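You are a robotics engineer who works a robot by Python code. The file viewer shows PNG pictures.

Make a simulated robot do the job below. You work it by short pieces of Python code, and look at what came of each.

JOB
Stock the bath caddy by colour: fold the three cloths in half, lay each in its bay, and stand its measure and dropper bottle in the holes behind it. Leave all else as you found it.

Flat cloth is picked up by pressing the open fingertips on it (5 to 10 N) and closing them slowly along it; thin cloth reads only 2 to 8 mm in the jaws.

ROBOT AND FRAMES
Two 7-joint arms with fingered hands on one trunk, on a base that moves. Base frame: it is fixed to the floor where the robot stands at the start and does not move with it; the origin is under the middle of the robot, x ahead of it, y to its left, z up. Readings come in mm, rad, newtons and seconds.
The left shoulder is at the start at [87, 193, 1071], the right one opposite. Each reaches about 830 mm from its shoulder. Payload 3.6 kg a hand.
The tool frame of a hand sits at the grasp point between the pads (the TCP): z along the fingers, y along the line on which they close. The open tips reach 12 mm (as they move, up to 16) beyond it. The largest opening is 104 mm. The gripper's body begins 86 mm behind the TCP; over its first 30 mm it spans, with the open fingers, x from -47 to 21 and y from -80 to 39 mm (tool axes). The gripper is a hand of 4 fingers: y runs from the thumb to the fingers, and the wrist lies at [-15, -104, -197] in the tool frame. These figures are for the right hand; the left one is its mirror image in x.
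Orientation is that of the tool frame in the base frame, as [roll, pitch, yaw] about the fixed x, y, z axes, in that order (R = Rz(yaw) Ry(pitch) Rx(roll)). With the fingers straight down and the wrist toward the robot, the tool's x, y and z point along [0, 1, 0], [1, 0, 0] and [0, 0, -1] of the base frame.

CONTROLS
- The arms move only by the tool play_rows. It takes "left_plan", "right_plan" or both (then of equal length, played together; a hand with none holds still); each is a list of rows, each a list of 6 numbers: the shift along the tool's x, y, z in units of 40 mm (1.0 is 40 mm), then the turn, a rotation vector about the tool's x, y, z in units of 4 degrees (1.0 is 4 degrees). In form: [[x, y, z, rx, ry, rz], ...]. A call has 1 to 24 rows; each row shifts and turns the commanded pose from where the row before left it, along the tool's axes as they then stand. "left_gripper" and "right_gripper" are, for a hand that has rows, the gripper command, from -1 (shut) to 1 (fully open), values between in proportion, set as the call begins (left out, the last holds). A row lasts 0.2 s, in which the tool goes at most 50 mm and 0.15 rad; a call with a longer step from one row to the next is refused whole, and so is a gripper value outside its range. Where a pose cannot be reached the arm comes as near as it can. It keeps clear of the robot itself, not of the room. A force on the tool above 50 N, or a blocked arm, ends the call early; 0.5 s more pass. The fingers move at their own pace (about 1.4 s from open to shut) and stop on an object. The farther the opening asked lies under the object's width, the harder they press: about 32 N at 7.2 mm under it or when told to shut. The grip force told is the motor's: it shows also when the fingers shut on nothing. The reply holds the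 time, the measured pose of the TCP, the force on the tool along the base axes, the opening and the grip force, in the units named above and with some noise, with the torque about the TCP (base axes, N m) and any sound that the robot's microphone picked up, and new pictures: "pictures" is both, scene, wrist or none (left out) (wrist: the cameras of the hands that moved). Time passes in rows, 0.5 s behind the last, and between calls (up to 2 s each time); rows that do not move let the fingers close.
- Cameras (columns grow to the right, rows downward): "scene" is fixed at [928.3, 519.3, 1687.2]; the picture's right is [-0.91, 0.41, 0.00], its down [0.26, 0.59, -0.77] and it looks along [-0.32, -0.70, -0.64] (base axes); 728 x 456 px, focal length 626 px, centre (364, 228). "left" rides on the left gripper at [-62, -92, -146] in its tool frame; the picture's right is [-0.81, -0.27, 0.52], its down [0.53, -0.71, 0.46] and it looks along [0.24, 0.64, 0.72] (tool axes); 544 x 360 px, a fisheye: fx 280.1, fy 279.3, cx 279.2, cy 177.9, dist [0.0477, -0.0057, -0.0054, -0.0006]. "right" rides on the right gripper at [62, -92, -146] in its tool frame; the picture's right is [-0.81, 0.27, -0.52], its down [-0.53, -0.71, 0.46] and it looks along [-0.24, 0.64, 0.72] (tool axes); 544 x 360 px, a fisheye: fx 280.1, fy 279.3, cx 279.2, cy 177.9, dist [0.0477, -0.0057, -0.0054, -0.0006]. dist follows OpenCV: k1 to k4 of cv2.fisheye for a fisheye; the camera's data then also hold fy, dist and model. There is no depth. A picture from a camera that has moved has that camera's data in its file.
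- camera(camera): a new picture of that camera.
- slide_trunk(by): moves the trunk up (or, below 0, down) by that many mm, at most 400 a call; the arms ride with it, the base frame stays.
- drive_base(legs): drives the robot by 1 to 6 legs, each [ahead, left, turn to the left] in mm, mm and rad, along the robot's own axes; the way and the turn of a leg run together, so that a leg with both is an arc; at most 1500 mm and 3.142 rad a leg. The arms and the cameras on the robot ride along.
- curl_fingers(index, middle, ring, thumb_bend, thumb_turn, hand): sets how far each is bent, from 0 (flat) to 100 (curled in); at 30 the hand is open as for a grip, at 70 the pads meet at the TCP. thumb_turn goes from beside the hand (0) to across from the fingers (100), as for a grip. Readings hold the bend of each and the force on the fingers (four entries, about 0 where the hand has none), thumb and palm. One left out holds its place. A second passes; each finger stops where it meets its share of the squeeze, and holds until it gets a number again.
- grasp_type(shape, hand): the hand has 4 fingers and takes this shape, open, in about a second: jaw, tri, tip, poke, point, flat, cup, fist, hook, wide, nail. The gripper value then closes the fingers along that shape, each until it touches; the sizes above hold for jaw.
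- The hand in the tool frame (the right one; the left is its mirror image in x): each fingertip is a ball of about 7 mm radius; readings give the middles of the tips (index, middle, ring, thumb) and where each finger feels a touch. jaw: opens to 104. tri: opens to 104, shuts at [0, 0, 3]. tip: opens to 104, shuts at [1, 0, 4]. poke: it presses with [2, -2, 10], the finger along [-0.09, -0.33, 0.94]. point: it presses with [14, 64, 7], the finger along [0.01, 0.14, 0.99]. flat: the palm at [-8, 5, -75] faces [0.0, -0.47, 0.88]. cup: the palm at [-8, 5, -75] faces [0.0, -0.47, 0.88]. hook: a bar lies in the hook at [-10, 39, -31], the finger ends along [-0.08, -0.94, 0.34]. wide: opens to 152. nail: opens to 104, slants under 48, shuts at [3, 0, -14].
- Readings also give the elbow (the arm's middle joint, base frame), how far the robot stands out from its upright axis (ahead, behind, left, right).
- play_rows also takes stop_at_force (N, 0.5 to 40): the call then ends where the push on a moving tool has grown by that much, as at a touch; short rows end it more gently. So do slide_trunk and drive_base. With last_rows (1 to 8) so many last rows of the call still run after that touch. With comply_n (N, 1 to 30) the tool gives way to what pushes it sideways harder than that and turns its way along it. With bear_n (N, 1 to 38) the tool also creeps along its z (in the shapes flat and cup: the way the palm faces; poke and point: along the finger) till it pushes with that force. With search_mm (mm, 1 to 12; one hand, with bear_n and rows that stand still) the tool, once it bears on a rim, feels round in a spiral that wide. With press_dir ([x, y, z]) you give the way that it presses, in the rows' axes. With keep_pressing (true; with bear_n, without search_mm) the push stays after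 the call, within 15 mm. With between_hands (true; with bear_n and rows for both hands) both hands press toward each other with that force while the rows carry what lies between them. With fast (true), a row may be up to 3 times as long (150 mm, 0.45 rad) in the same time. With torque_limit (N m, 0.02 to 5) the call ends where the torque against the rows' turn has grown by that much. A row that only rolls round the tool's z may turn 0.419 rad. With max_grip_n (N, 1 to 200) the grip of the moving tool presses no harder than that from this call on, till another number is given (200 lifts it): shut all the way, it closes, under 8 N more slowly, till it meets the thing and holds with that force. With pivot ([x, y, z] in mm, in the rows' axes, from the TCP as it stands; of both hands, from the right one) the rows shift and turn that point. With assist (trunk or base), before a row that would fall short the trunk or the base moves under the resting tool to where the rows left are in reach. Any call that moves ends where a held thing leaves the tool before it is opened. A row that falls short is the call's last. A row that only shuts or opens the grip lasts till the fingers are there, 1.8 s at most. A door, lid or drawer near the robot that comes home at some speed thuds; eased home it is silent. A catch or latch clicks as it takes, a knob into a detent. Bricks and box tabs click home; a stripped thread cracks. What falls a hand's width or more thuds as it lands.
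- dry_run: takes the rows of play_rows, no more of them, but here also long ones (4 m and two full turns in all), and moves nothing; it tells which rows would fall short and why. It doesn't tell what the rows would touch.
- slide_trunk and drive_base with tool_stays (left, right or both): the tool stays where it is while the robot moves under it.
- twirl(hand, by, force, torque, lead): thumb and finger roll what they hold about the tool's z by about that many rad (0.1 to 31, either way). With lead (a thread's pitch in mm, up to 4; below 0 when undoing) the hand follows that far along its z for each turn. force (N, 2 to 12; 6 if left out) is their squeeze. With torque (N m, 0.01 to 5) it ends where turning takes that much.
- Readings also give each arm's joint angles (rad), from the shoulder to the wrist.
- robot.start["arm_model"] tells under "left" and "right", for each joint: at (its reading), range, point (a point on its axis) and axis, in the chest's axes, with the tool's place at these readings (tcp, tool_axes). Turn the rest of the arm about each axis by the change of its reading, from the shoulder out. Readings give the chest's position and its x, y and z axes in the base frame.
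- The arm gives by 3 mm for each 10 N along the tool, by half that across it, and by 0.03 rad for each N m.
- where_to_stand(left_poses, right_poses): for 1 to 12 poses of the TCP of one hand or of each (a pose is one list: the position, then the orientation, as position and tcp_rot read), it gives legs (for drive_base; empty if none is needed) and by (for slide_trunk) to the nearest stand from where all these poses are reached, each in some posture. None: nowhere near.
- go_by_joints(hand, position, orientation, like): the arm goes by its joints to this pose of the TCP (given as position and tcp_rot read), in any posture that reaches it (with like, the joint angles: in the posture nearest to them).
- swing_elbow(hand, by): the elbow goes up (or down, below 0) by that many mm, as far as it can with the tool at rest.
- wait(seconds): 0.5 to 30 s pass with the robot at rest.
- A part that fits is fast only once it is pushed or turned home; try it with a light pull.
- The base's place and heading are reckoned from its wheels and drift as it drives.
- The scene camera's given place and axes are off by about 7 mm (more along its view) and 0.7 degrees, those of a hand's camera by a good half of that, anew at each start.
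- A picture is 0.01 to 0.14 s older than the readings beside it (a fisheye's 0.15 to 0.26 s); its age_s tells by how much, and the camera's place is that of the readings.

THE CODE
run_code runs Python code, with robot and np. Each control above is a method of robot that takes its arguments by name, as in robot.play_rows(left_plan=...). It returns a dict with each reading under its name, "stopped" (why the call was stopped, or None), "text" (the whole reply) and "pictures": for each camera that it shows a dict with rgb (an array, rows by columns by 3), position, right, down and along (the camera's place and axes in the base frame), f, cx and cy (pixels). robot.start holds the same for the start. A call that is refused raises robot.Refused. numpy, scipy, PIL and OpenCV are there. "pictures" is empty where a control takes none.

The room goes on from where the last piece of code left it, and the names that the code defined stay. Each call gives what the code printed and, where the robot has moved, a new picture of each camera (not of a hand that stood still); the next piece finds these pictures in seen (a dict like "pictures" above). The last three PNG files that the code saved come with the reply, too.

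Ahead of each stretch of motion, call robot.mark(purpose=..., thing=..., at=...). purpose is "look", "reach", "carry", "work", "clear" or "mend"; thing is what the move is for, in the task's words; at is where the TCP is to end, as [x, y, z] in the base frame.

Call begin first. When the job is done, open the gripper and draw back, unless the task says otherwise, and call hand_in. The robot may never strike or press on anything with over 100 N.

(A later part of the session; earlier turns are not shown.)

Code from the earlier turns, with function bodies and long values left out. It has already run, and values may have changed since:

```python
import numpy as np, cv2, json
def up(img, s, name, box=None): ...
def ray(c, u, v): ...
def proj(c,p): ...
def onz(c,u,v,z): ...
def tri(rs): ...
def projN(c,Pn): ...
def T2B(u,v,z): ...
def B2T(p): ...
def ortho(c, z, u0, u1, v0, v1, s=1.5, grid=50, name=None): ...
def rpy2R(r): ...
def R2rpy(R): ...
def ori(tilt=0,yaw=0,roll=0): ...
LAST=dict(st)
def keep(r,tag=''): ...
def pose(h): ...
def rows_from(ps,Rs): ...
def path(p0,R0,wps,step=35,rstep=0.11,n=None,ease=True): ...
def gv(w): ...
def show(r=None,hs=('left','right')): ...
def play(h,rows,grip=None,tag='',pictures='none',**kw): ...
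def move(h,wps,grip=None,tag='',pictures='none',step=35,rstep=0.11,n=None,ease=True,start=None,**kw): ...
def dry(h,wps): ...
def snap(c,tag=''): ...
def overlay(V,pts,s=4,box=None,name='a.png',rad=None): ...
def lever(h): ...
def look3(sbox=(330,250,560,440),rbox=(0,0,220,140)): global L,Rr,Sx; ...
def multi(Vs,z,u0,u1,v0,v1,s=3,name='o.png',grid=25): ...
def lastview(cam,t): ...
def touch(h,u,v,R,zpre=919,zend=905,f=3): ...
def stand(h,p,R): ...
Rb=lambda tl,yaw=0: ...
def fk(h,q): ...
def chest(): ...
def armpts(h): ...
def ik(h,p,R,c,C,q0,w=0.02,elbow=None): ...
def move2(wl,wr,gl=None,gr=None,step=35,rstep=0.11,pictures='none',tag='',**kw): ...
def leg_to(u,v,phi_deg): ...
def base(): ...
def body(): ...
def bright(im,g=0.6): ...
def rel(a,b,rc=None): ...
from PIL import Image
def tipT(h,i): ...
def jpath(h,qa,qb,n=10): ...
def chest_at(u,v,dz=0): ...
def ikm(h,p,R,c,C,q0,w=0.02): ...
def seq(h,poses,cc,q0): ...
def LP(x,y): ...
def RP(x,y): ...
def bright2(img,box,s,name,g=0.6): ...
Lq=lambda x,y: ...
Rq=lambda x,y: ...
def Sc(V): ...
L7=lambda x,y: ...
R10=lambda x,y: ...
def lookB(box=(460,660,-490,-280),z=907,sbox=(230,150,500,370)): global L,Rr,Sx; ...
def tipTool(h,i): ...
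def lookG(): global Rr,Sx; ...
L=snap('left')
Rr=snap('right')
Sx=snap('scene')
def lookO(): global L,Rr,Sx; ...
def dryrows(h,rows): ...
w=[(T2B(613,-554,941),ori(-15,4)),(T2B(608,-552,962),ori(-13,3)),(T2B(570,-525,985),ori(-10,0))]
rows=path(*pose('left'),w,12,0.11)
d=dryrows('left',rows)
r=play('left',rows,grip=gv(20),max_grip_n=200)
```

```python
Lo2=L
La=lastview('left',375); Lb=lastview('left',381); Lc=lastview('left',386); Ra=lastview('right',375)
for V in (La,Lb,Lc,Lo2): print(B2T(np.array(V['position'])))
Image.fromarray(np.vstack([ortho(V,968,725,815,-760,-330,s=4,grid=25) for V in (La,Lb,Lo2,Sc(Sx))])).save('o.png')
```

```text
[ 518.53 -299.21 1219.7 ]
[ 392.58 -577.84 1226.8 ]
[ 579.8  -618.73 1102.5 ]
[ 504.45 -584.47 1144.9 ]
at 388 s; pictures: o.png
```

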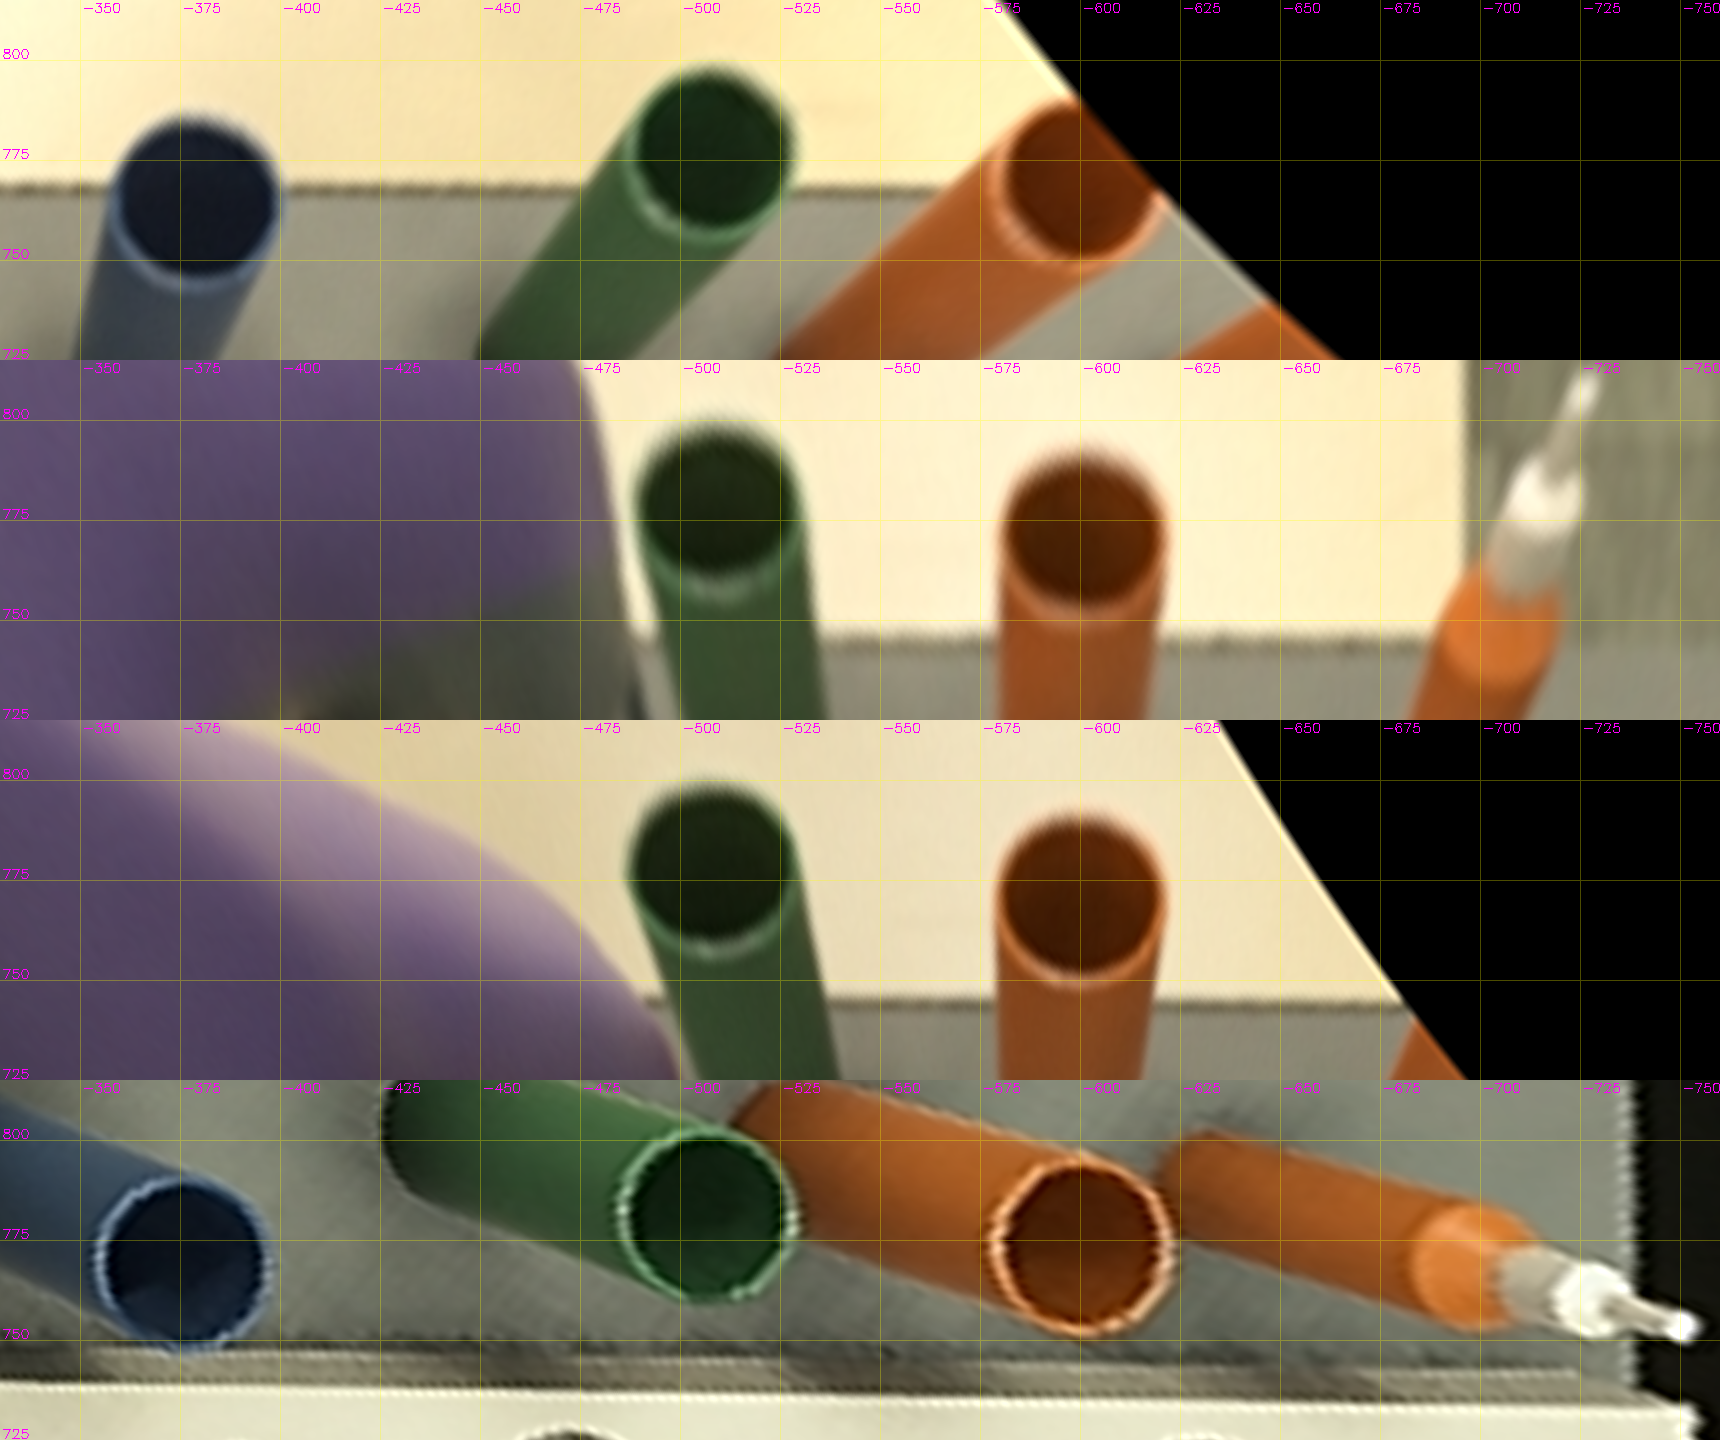

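```python
def rows2(wl,wr,step=35,rstep=0.11):
    pl,pr=pose('left'),pose('right')
    n=max(len(path(*pl,wl,step,rstep)),len(path(*pr,wr,step,rstep)))
    while True:
        a=path(*pl,wl,step,rstep,n=n); b=path(*pr,wr,step,rstep,n=n)
        if len(a)==len(b)==n: return a,b
        n=max(len(a),len(b))
def go2(wl,wr,gl=None,gr=None,step=35,rstep=0.11,**kw):
    a,b=rows2(wl,wr,step,rstep)
    assert len(a)<=24,len(a)
    d=robot.dry_run(left_plan=a,right_plan=b)['text']
    if not d.startswith('every'):
        print('NOT PLAYED:',d[:400]); return None
    k=dict(left_plan=a,right_plan=b)
    if gl is not None: k['left_gripper']=gl
    if gr is not None: k['right_gripper']=gr
    r=keep(robot.play_rows(**k,**kw)); 
    for l in r['text'].split('\n'):
        if 'reach' in l or 'sound' in l or 'heard' in l: print(l)
    return r
def go(h,w,grip=None,step=35,rstep=0.11,n=None,ease=True,**kw):
    rows=path(*pose(h),w,step,rstep,n,ease); assert len(rows)<=24,len(rows)
    d=dryrows(h,rows)
    if not d.startswith('every'):
        print('NOT PLAYED:',d[:400]); return None
    r=play(h,rows,grip,**kw)
    for l in r['text'].split('\n'):
        if 'reach' in l or 'sound' in l or 'heard' in l: print(l)
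    return r
robot.mark(purpose='work',thing='orange cloth',at=list(T2B(524,-559,919)))
wl=[(T2B(620,-440,1015),ori(-2,-4)),(T2B(735,-379,1020),ori(10,-8))]
wr=[(T2B(545,-760,1020),ori(0,45)),(T2B(526,-590,968),ori(0.7,78)),(T2B(524,-559,934),ori(0.7,82))]
r=go2(wl,wr,gl=gv(68),gr=gv(56),step=34,rstep=.12)
show(r)
for i in range(4): print(i, tipT('right',i))
lookO(); up(Rr['rgb'],2.5,'a.png'); multi([Rr,Sc(Sx)],907,455,675,-660,-450,s=3.5)
```

```text
left T [ 736.13 -378.9  1021.  ] z [ 17.  -2. -99.] y [ 98. -13.  17.] F [-0.04 -0.82  0.1 ] w 67.8 gf 0.1 ff [0.1, 0.1, 0.1, 0.1, 0.0, 0.0]
right T [ 525.19 -557.58  932.7 ] z [   1.    1. -100.] y [14. 99.  1.] F [ 0.27 -0.5  -0.4 ] w 55.5 gf 0.0 ff [0.1, 0.0, 0.1, 0.0, 0.1, 0.0]
0 [ 523.82 -521.19  928.38]
1 [ 540.75 -524.31  929.36]
2 [ 557.61 -525.62  932.95]
3 [ 520.4  -592.83  929.6 ]
at 391 s; pictures: scene, right, left, c.png, a.png, o.png
```

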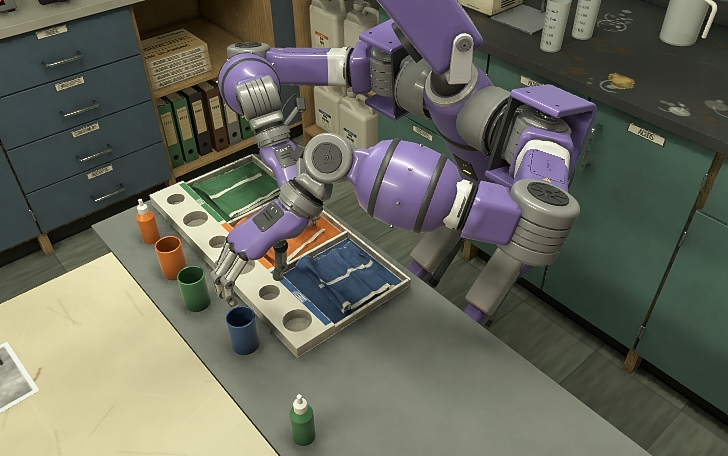

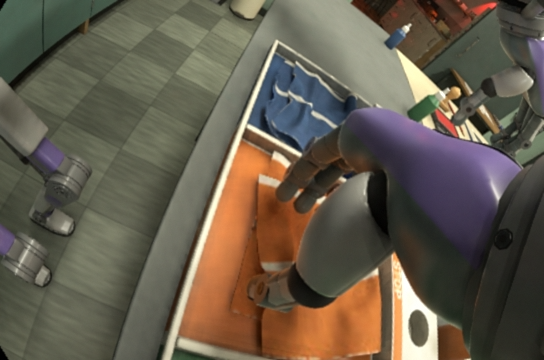

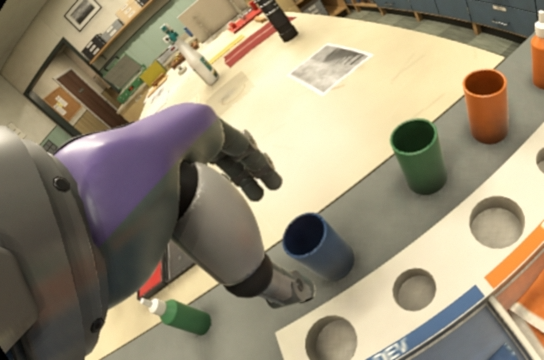

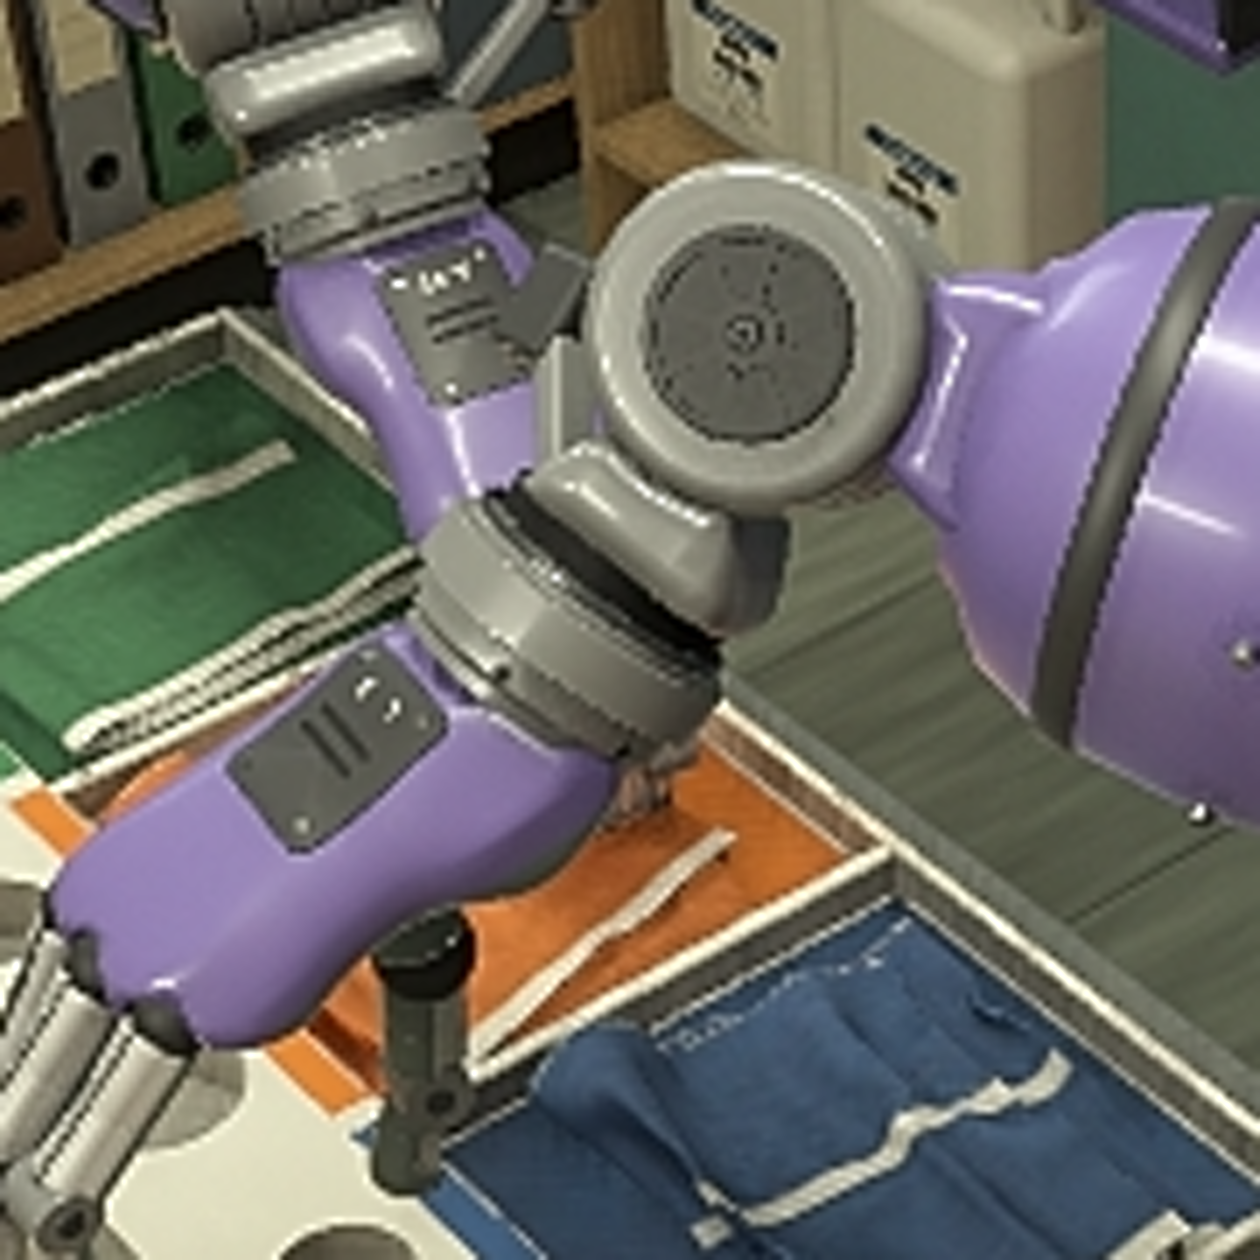

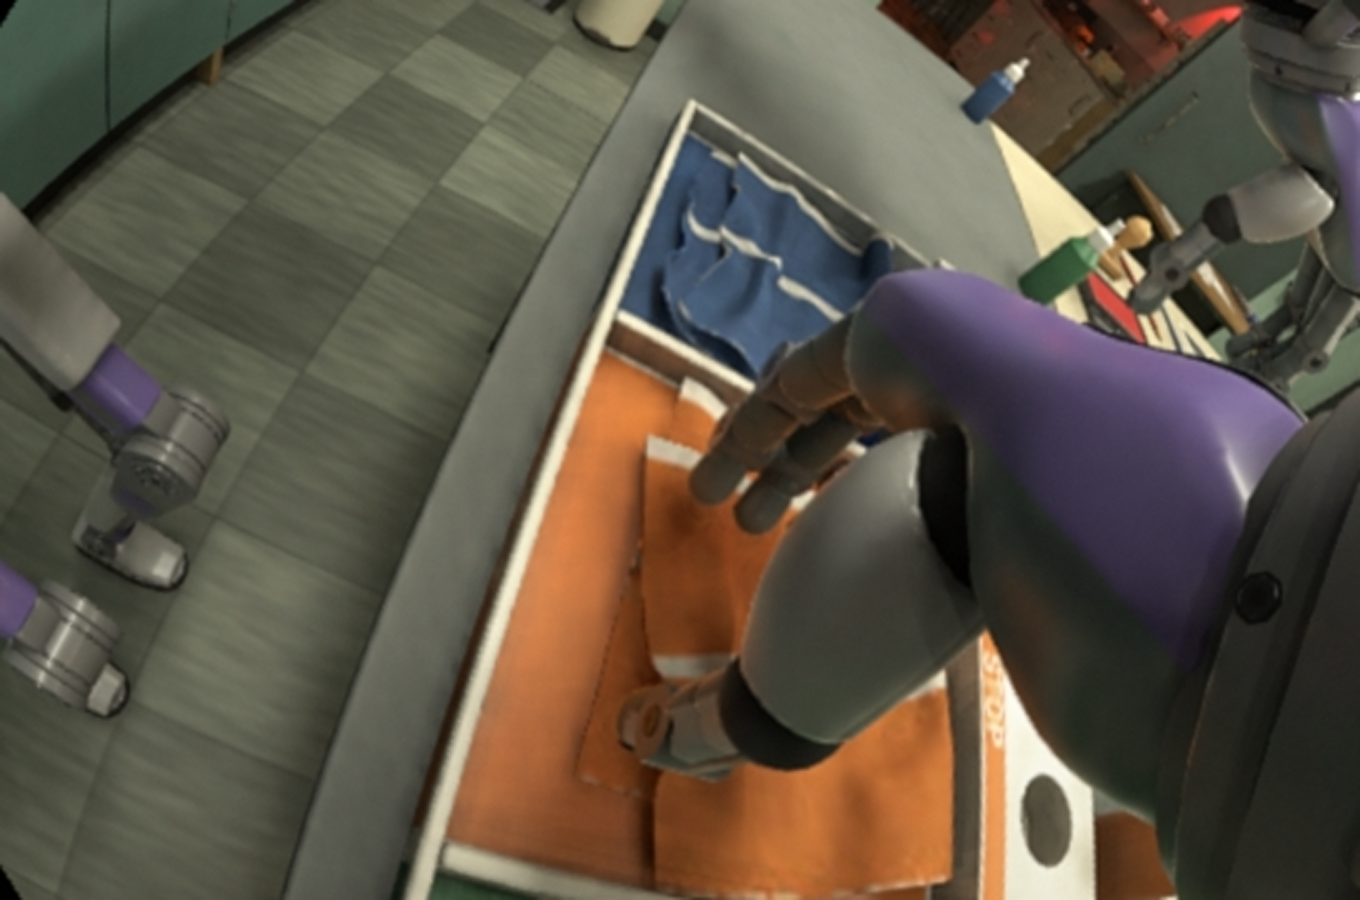

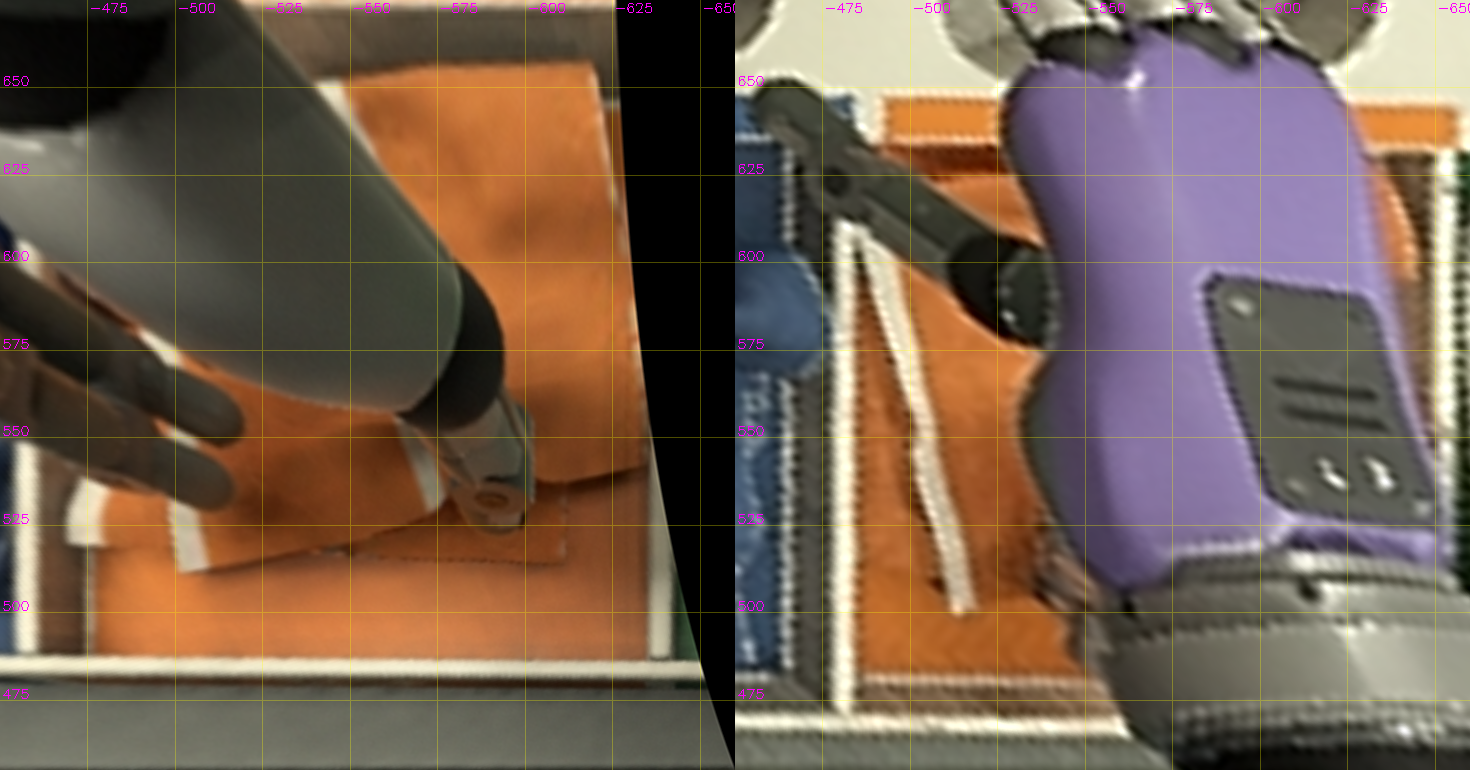

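```python
R=ori(2.6,82)
r=move('right',[(T2B(527,-561,924),R)],step=8,ease=False)
r=move('right',[(T2B(527,-561,910),R)],step=3.5,ease=False,stop_at_force=2.5)
show(r,['right']); print(B2T(np.array(LAST['right_torque'])))
for i in range(4): print(i, tipT('right',i))
p=B2T(pose('right')[0])
r=move('right',[(T2B(p[0]-5,p[1],p[2]-0.6),R)],grip=gv(71),n=2,ease=False)
show(r,['right']); print(B2T(np.array(LAST['right_torque'])))
for i in range(4): print(i, tipT('right',i))
lookO(); up(Rr['rgb'],2.5,'a.png'); multi([Rr,Sc(Sx)],907,455,675,-660,-450,s=3.5)
```

```text
STOPPED: stopped in row 4 (right hand): the force on the tool changed by as much as was asked; the commanded pose now lies on the row's line, as far along as the tool got
right T [ 526.5  -561.94  918.4 ] z [   0.    5. -100.] y [14. 99.  5.] F [-0.12  0.66  0.6 ] w 55.5 gf 0.1 ff [0.0, 0.0, 0.1, 0.0, 0.0, 0.0]
[-0.01 -0.01  0.01]
0 [ 525.16 -525.4   915.49]
1 [ 542.08 -528.57  916.31]
2 [ 558.95 -530.04  919.8 ]
3 [ 521.67 -597.04  913.94]
right T [ 523.38 -561.21  919.6 ] z [   0.    5. -100.] y [13. 99.  5.] F [0.28 0.23 0.3 ] w 71.0 gf 0.0 ff [0.0, 0.0, 0.0, 0.1, 0.0, 0.0]
[-0.01  0.    0.  ]
0 [ 523.43 -518.73  917.94]
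1 [ 539.81 -520.68  917.48]
2 [ 557.01 -522.72  921.43]
3 [ 517.9  -607.16  913.48]
at 394 s; pictures: scene, right, c.png, a.png, o.png
```

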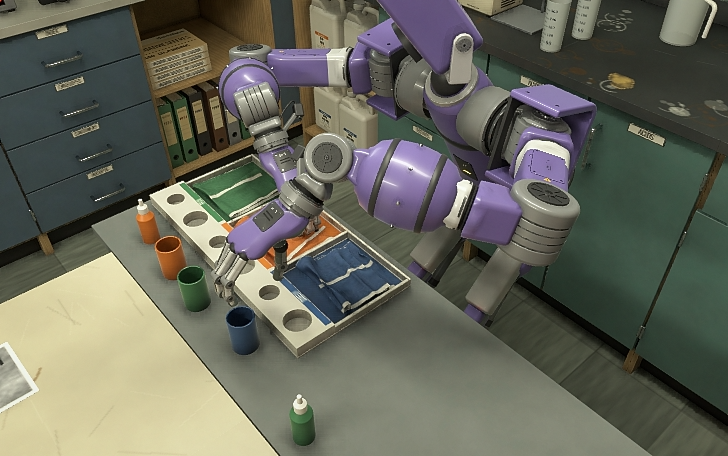

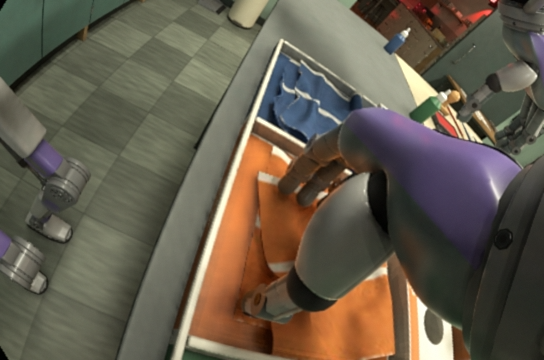

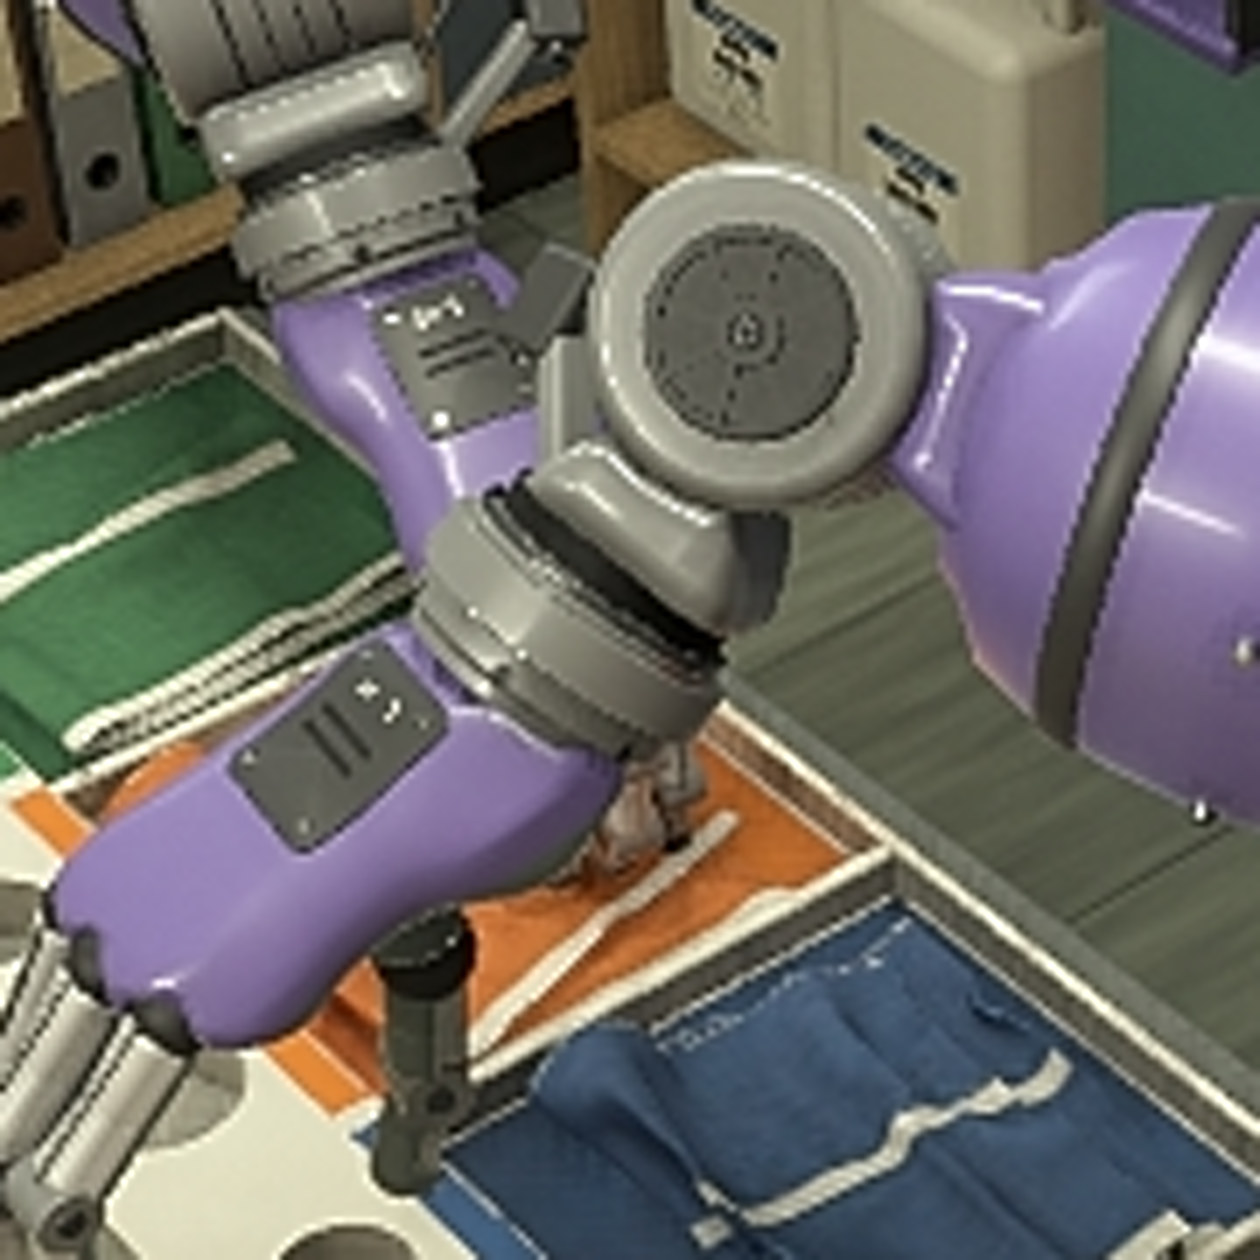

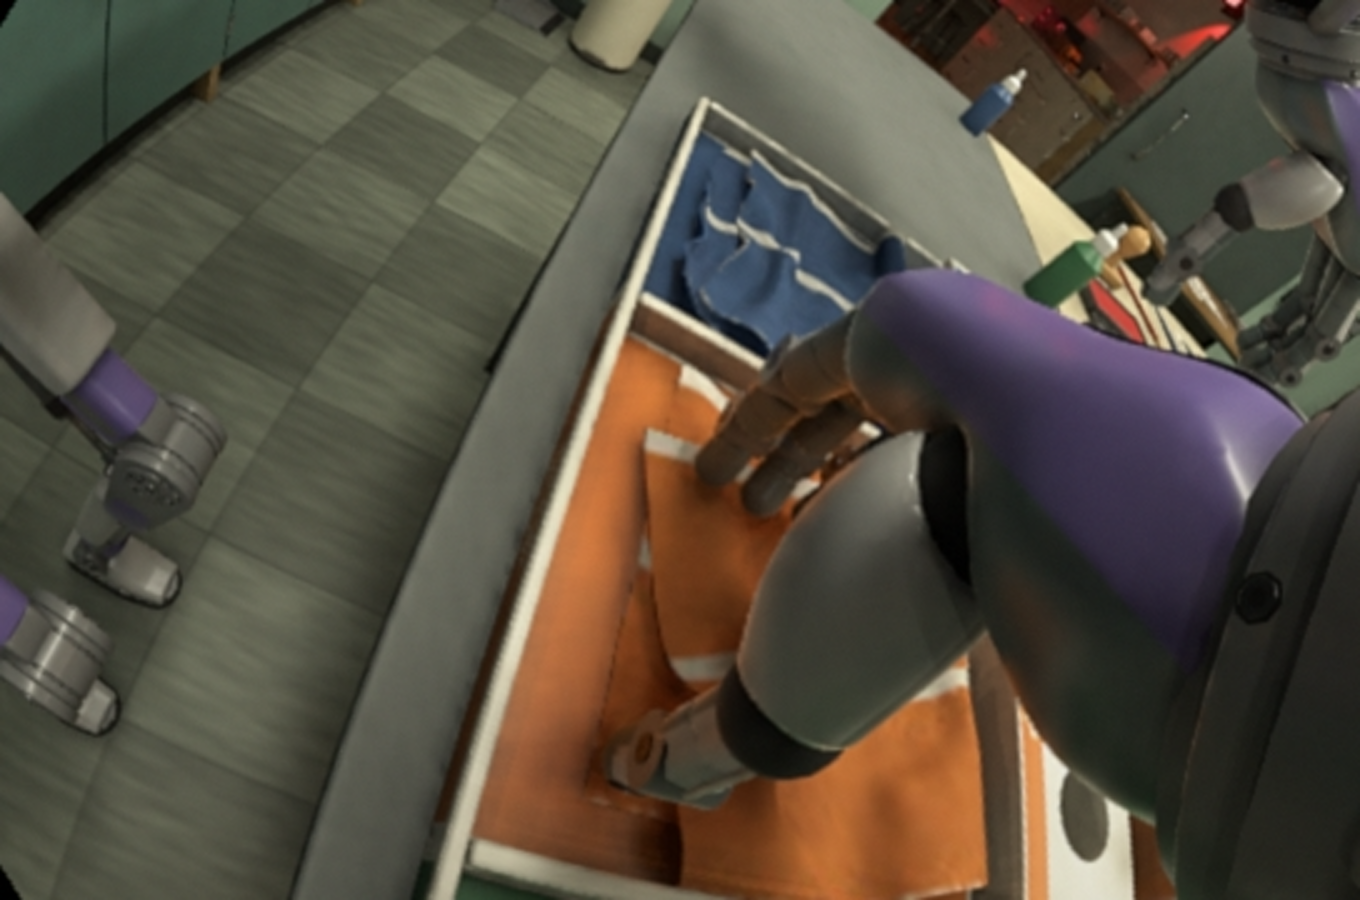

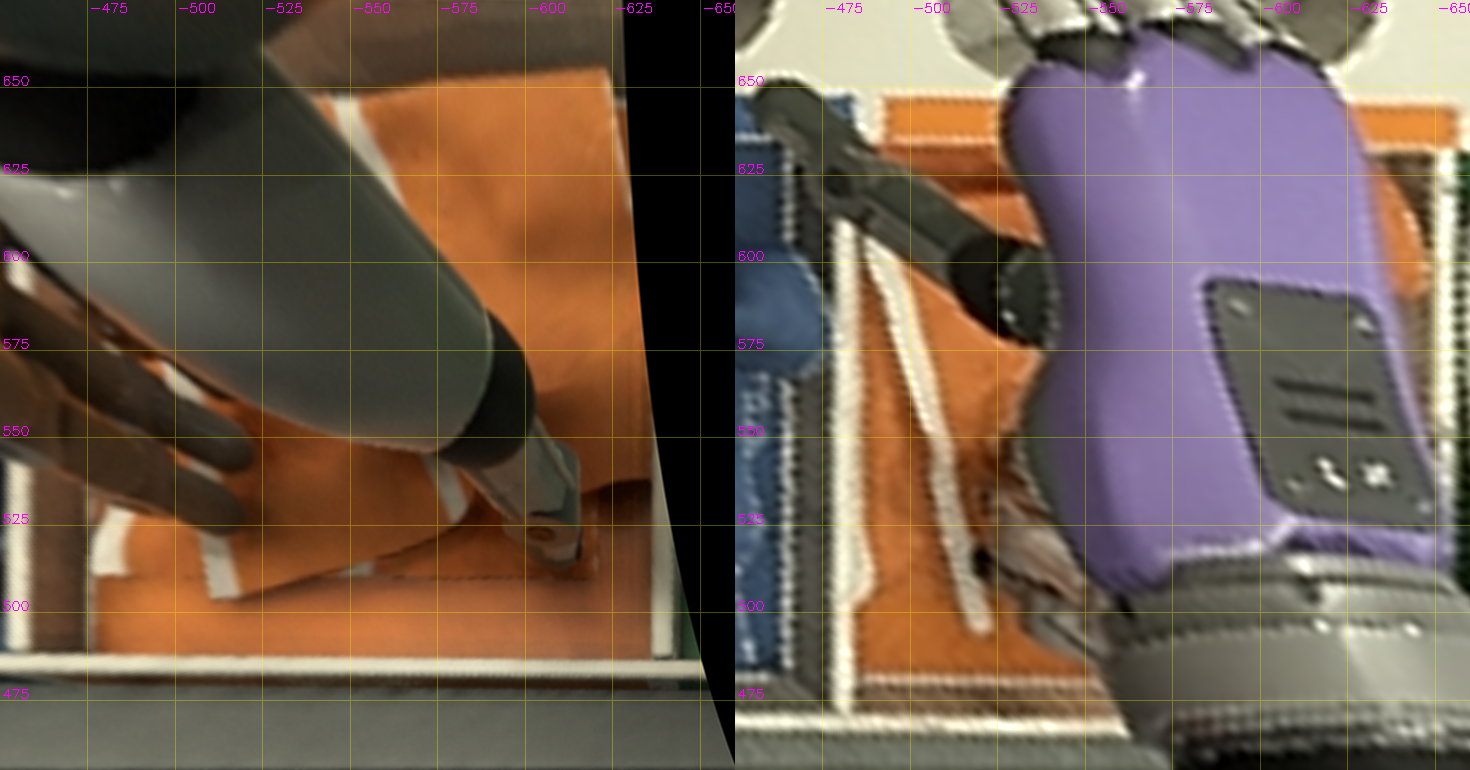

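```python
p=B2T(pose('right')[0])
R=ori(0.4,82)
r=move('right',[(T2B(p[0],p[1],917.4),R)],n=2,ease=False)
show(r,['right']); print(B2T(np.array(LAST['right_torque'])))
for i in range(4): print(i, tipT('right',i))
p=B2T(pose('right')[0])
r=move('right',[(T2B(p[0]-1,p[1]+7,p[2]-0.3),R)],grip=gv(86),n=1,ease=False)
show(r,['right']); print(B2T(np.array(LAST['right_torque'])))
for i in range(4): print(i, tipT('right',i))
lookO(); up(Rr['rgb'],2.5,'a.png'); multi([Rr,Sc(Sx)],907,455,675,-660,-450,s=3.5)
```

```text
right T [ 523.67 -560.26  917.4 ] z [   1.    1. -100.] y [14. 99.  1.] F [-0.91 -0.25  2.8 ] w 70.8 gf 0.1 ff [0.0, 0.0, 0.0, 0.1, 0.1, 0.0]
[ 0.11 -0.01 -0.01]
0 [ 524.29 -517.88  914.08]
1 [ 540.65 -520.05  913.81]
2 [ 557.79 -522.16  917.95]
3 [ 517.21 -603.55  913.77]
right T [ 521.19 -554.2   917.  ] z [  -0.    1. -100.] y [14. 99.  1.] F [ 0.36 -0.53  1.3 ] w 88.6 gf 0.1 ff [0.0, 0.0, 0.1, 0.0, 0.0, 0.0]
[ 0.07 -0.04  0.02]
0 [ 523.11 -500.1   913.78]
1 [ 538.91 -503.35  913.52]
2 [ 556.29 -507.66  915.95]
3 [ 514.76 -604.37  913.76]
at 396 s; pictures: scene, right, c.png, a.png, o.png
```

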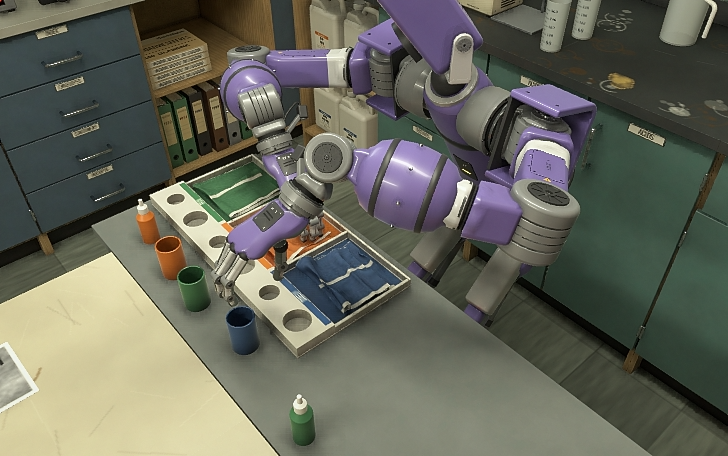

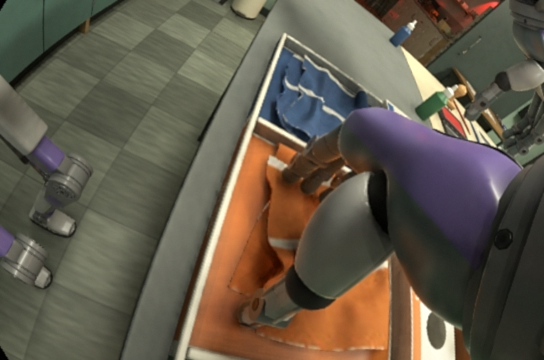

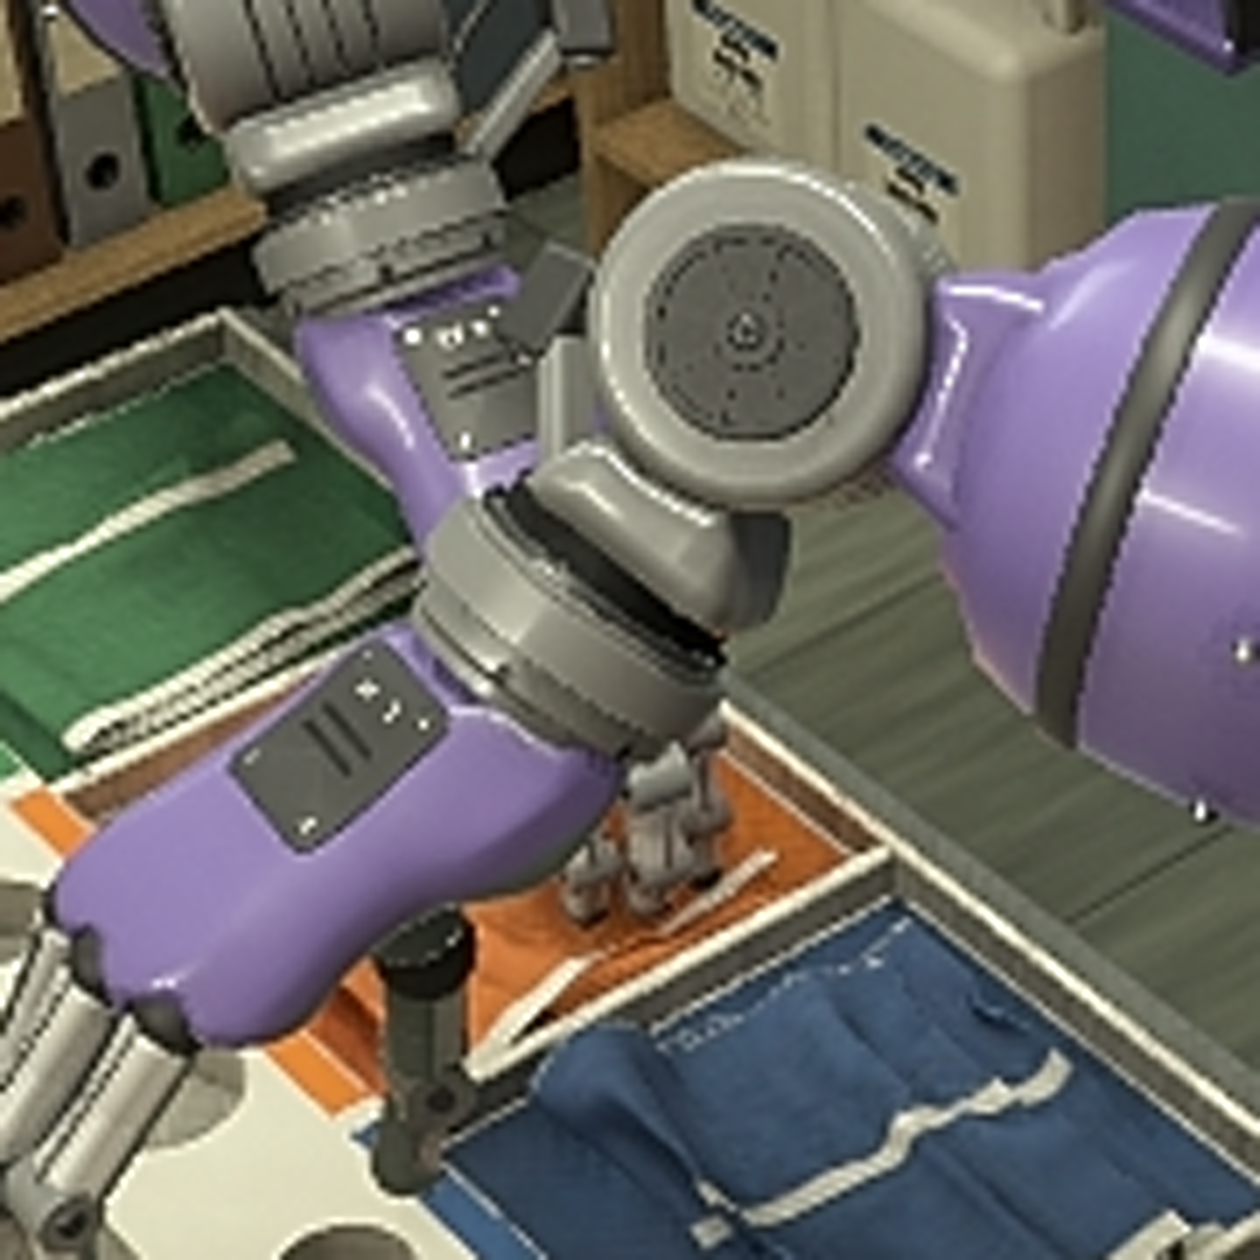

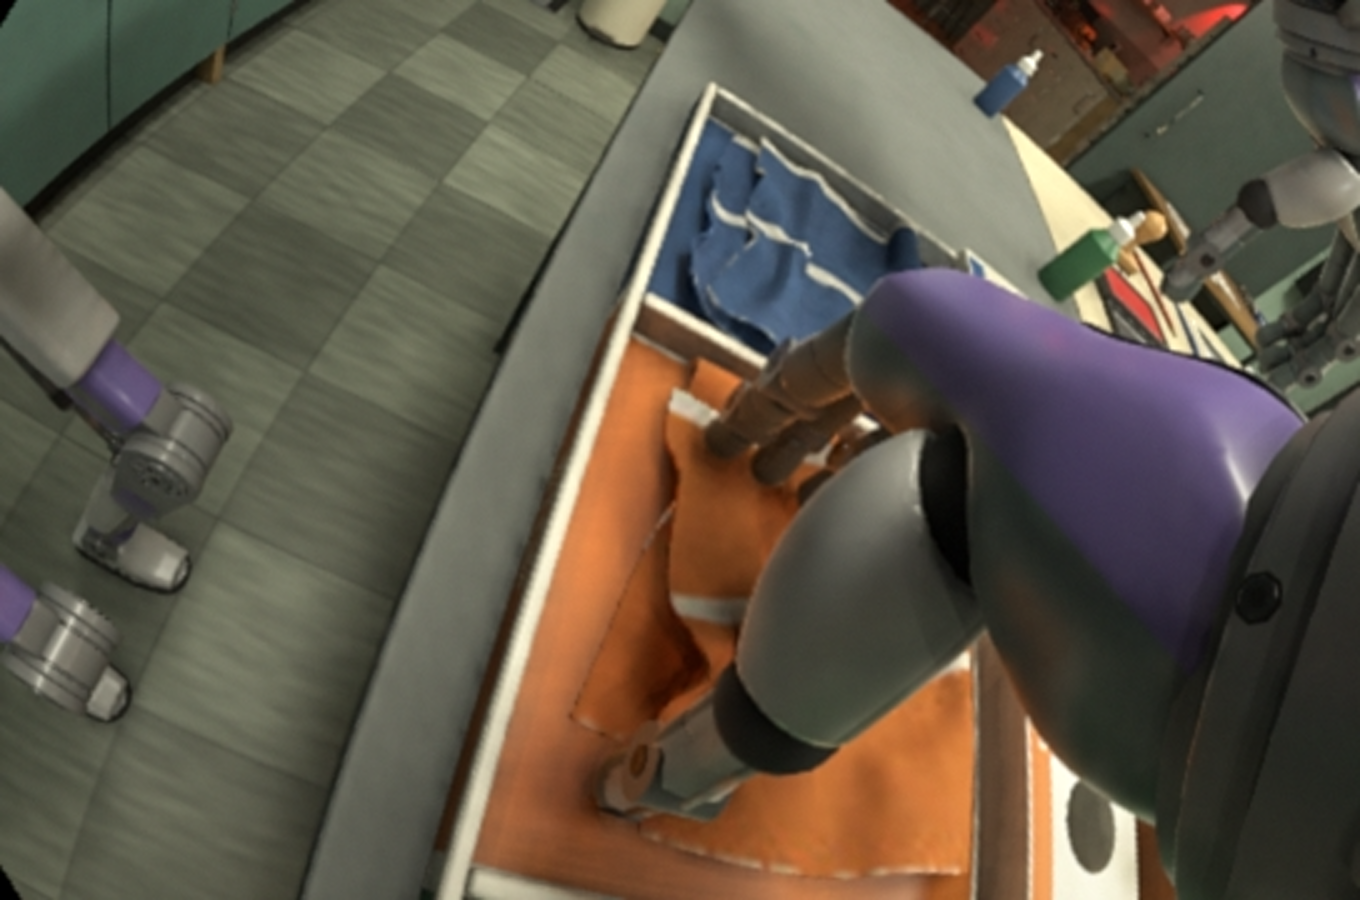

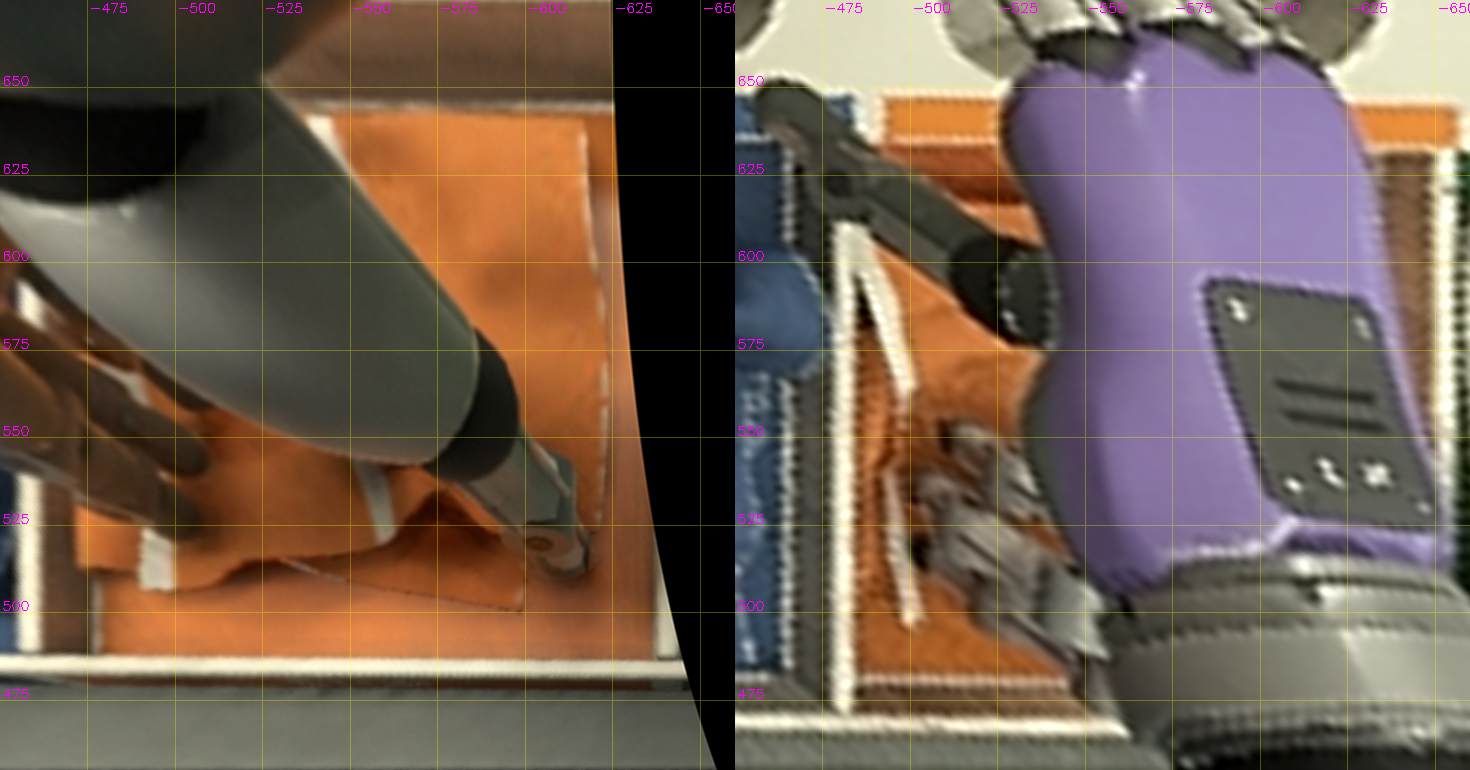

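```python
robot.mark(purpose='mend',thing='orange cloth',at=list(T2B(519,-559,917)))
R=ori(-2.0,78)
r=move('right',[(T2B(517.5,-557,918.3),R)],grip=gv(60),n=2,ease=False)
show(r,['right']); print(B2T(np.array(LAST['right_torque'])))
for i in range(4): print(i, tipT('right',i))
lookO(); up(Rr['rgb'],2.5,'a.png'); multi([Rr,Sc(Sx)],907,455,675,-660,-450,s=3.5)
```

```text
STOPPED: stopped in row 2 (right hand): the held thing left the tool; the commanded pose is now the measured one
right T [ 520.19 -557.55  918.9 ] z [  -0.   -2. -100.] y [18. 98. -2.] F [ 0.23 -0.28  1.7 ] w 60.5 gf 0.1 ff [0.0, 0.1, 0.0, 0.1, 0.1, 0.0]
[ 0.04 -0.03  0.01]
0 [ 522.3  -515.8   915.48]
1 [ 538.   -523.29  914.59]
2 [ 554.54 -526.77  918.41]
3 [ 512.92 -595.41  916.55]
at 397 s; pictures: scene, right, c.png, a.png, o.png
```

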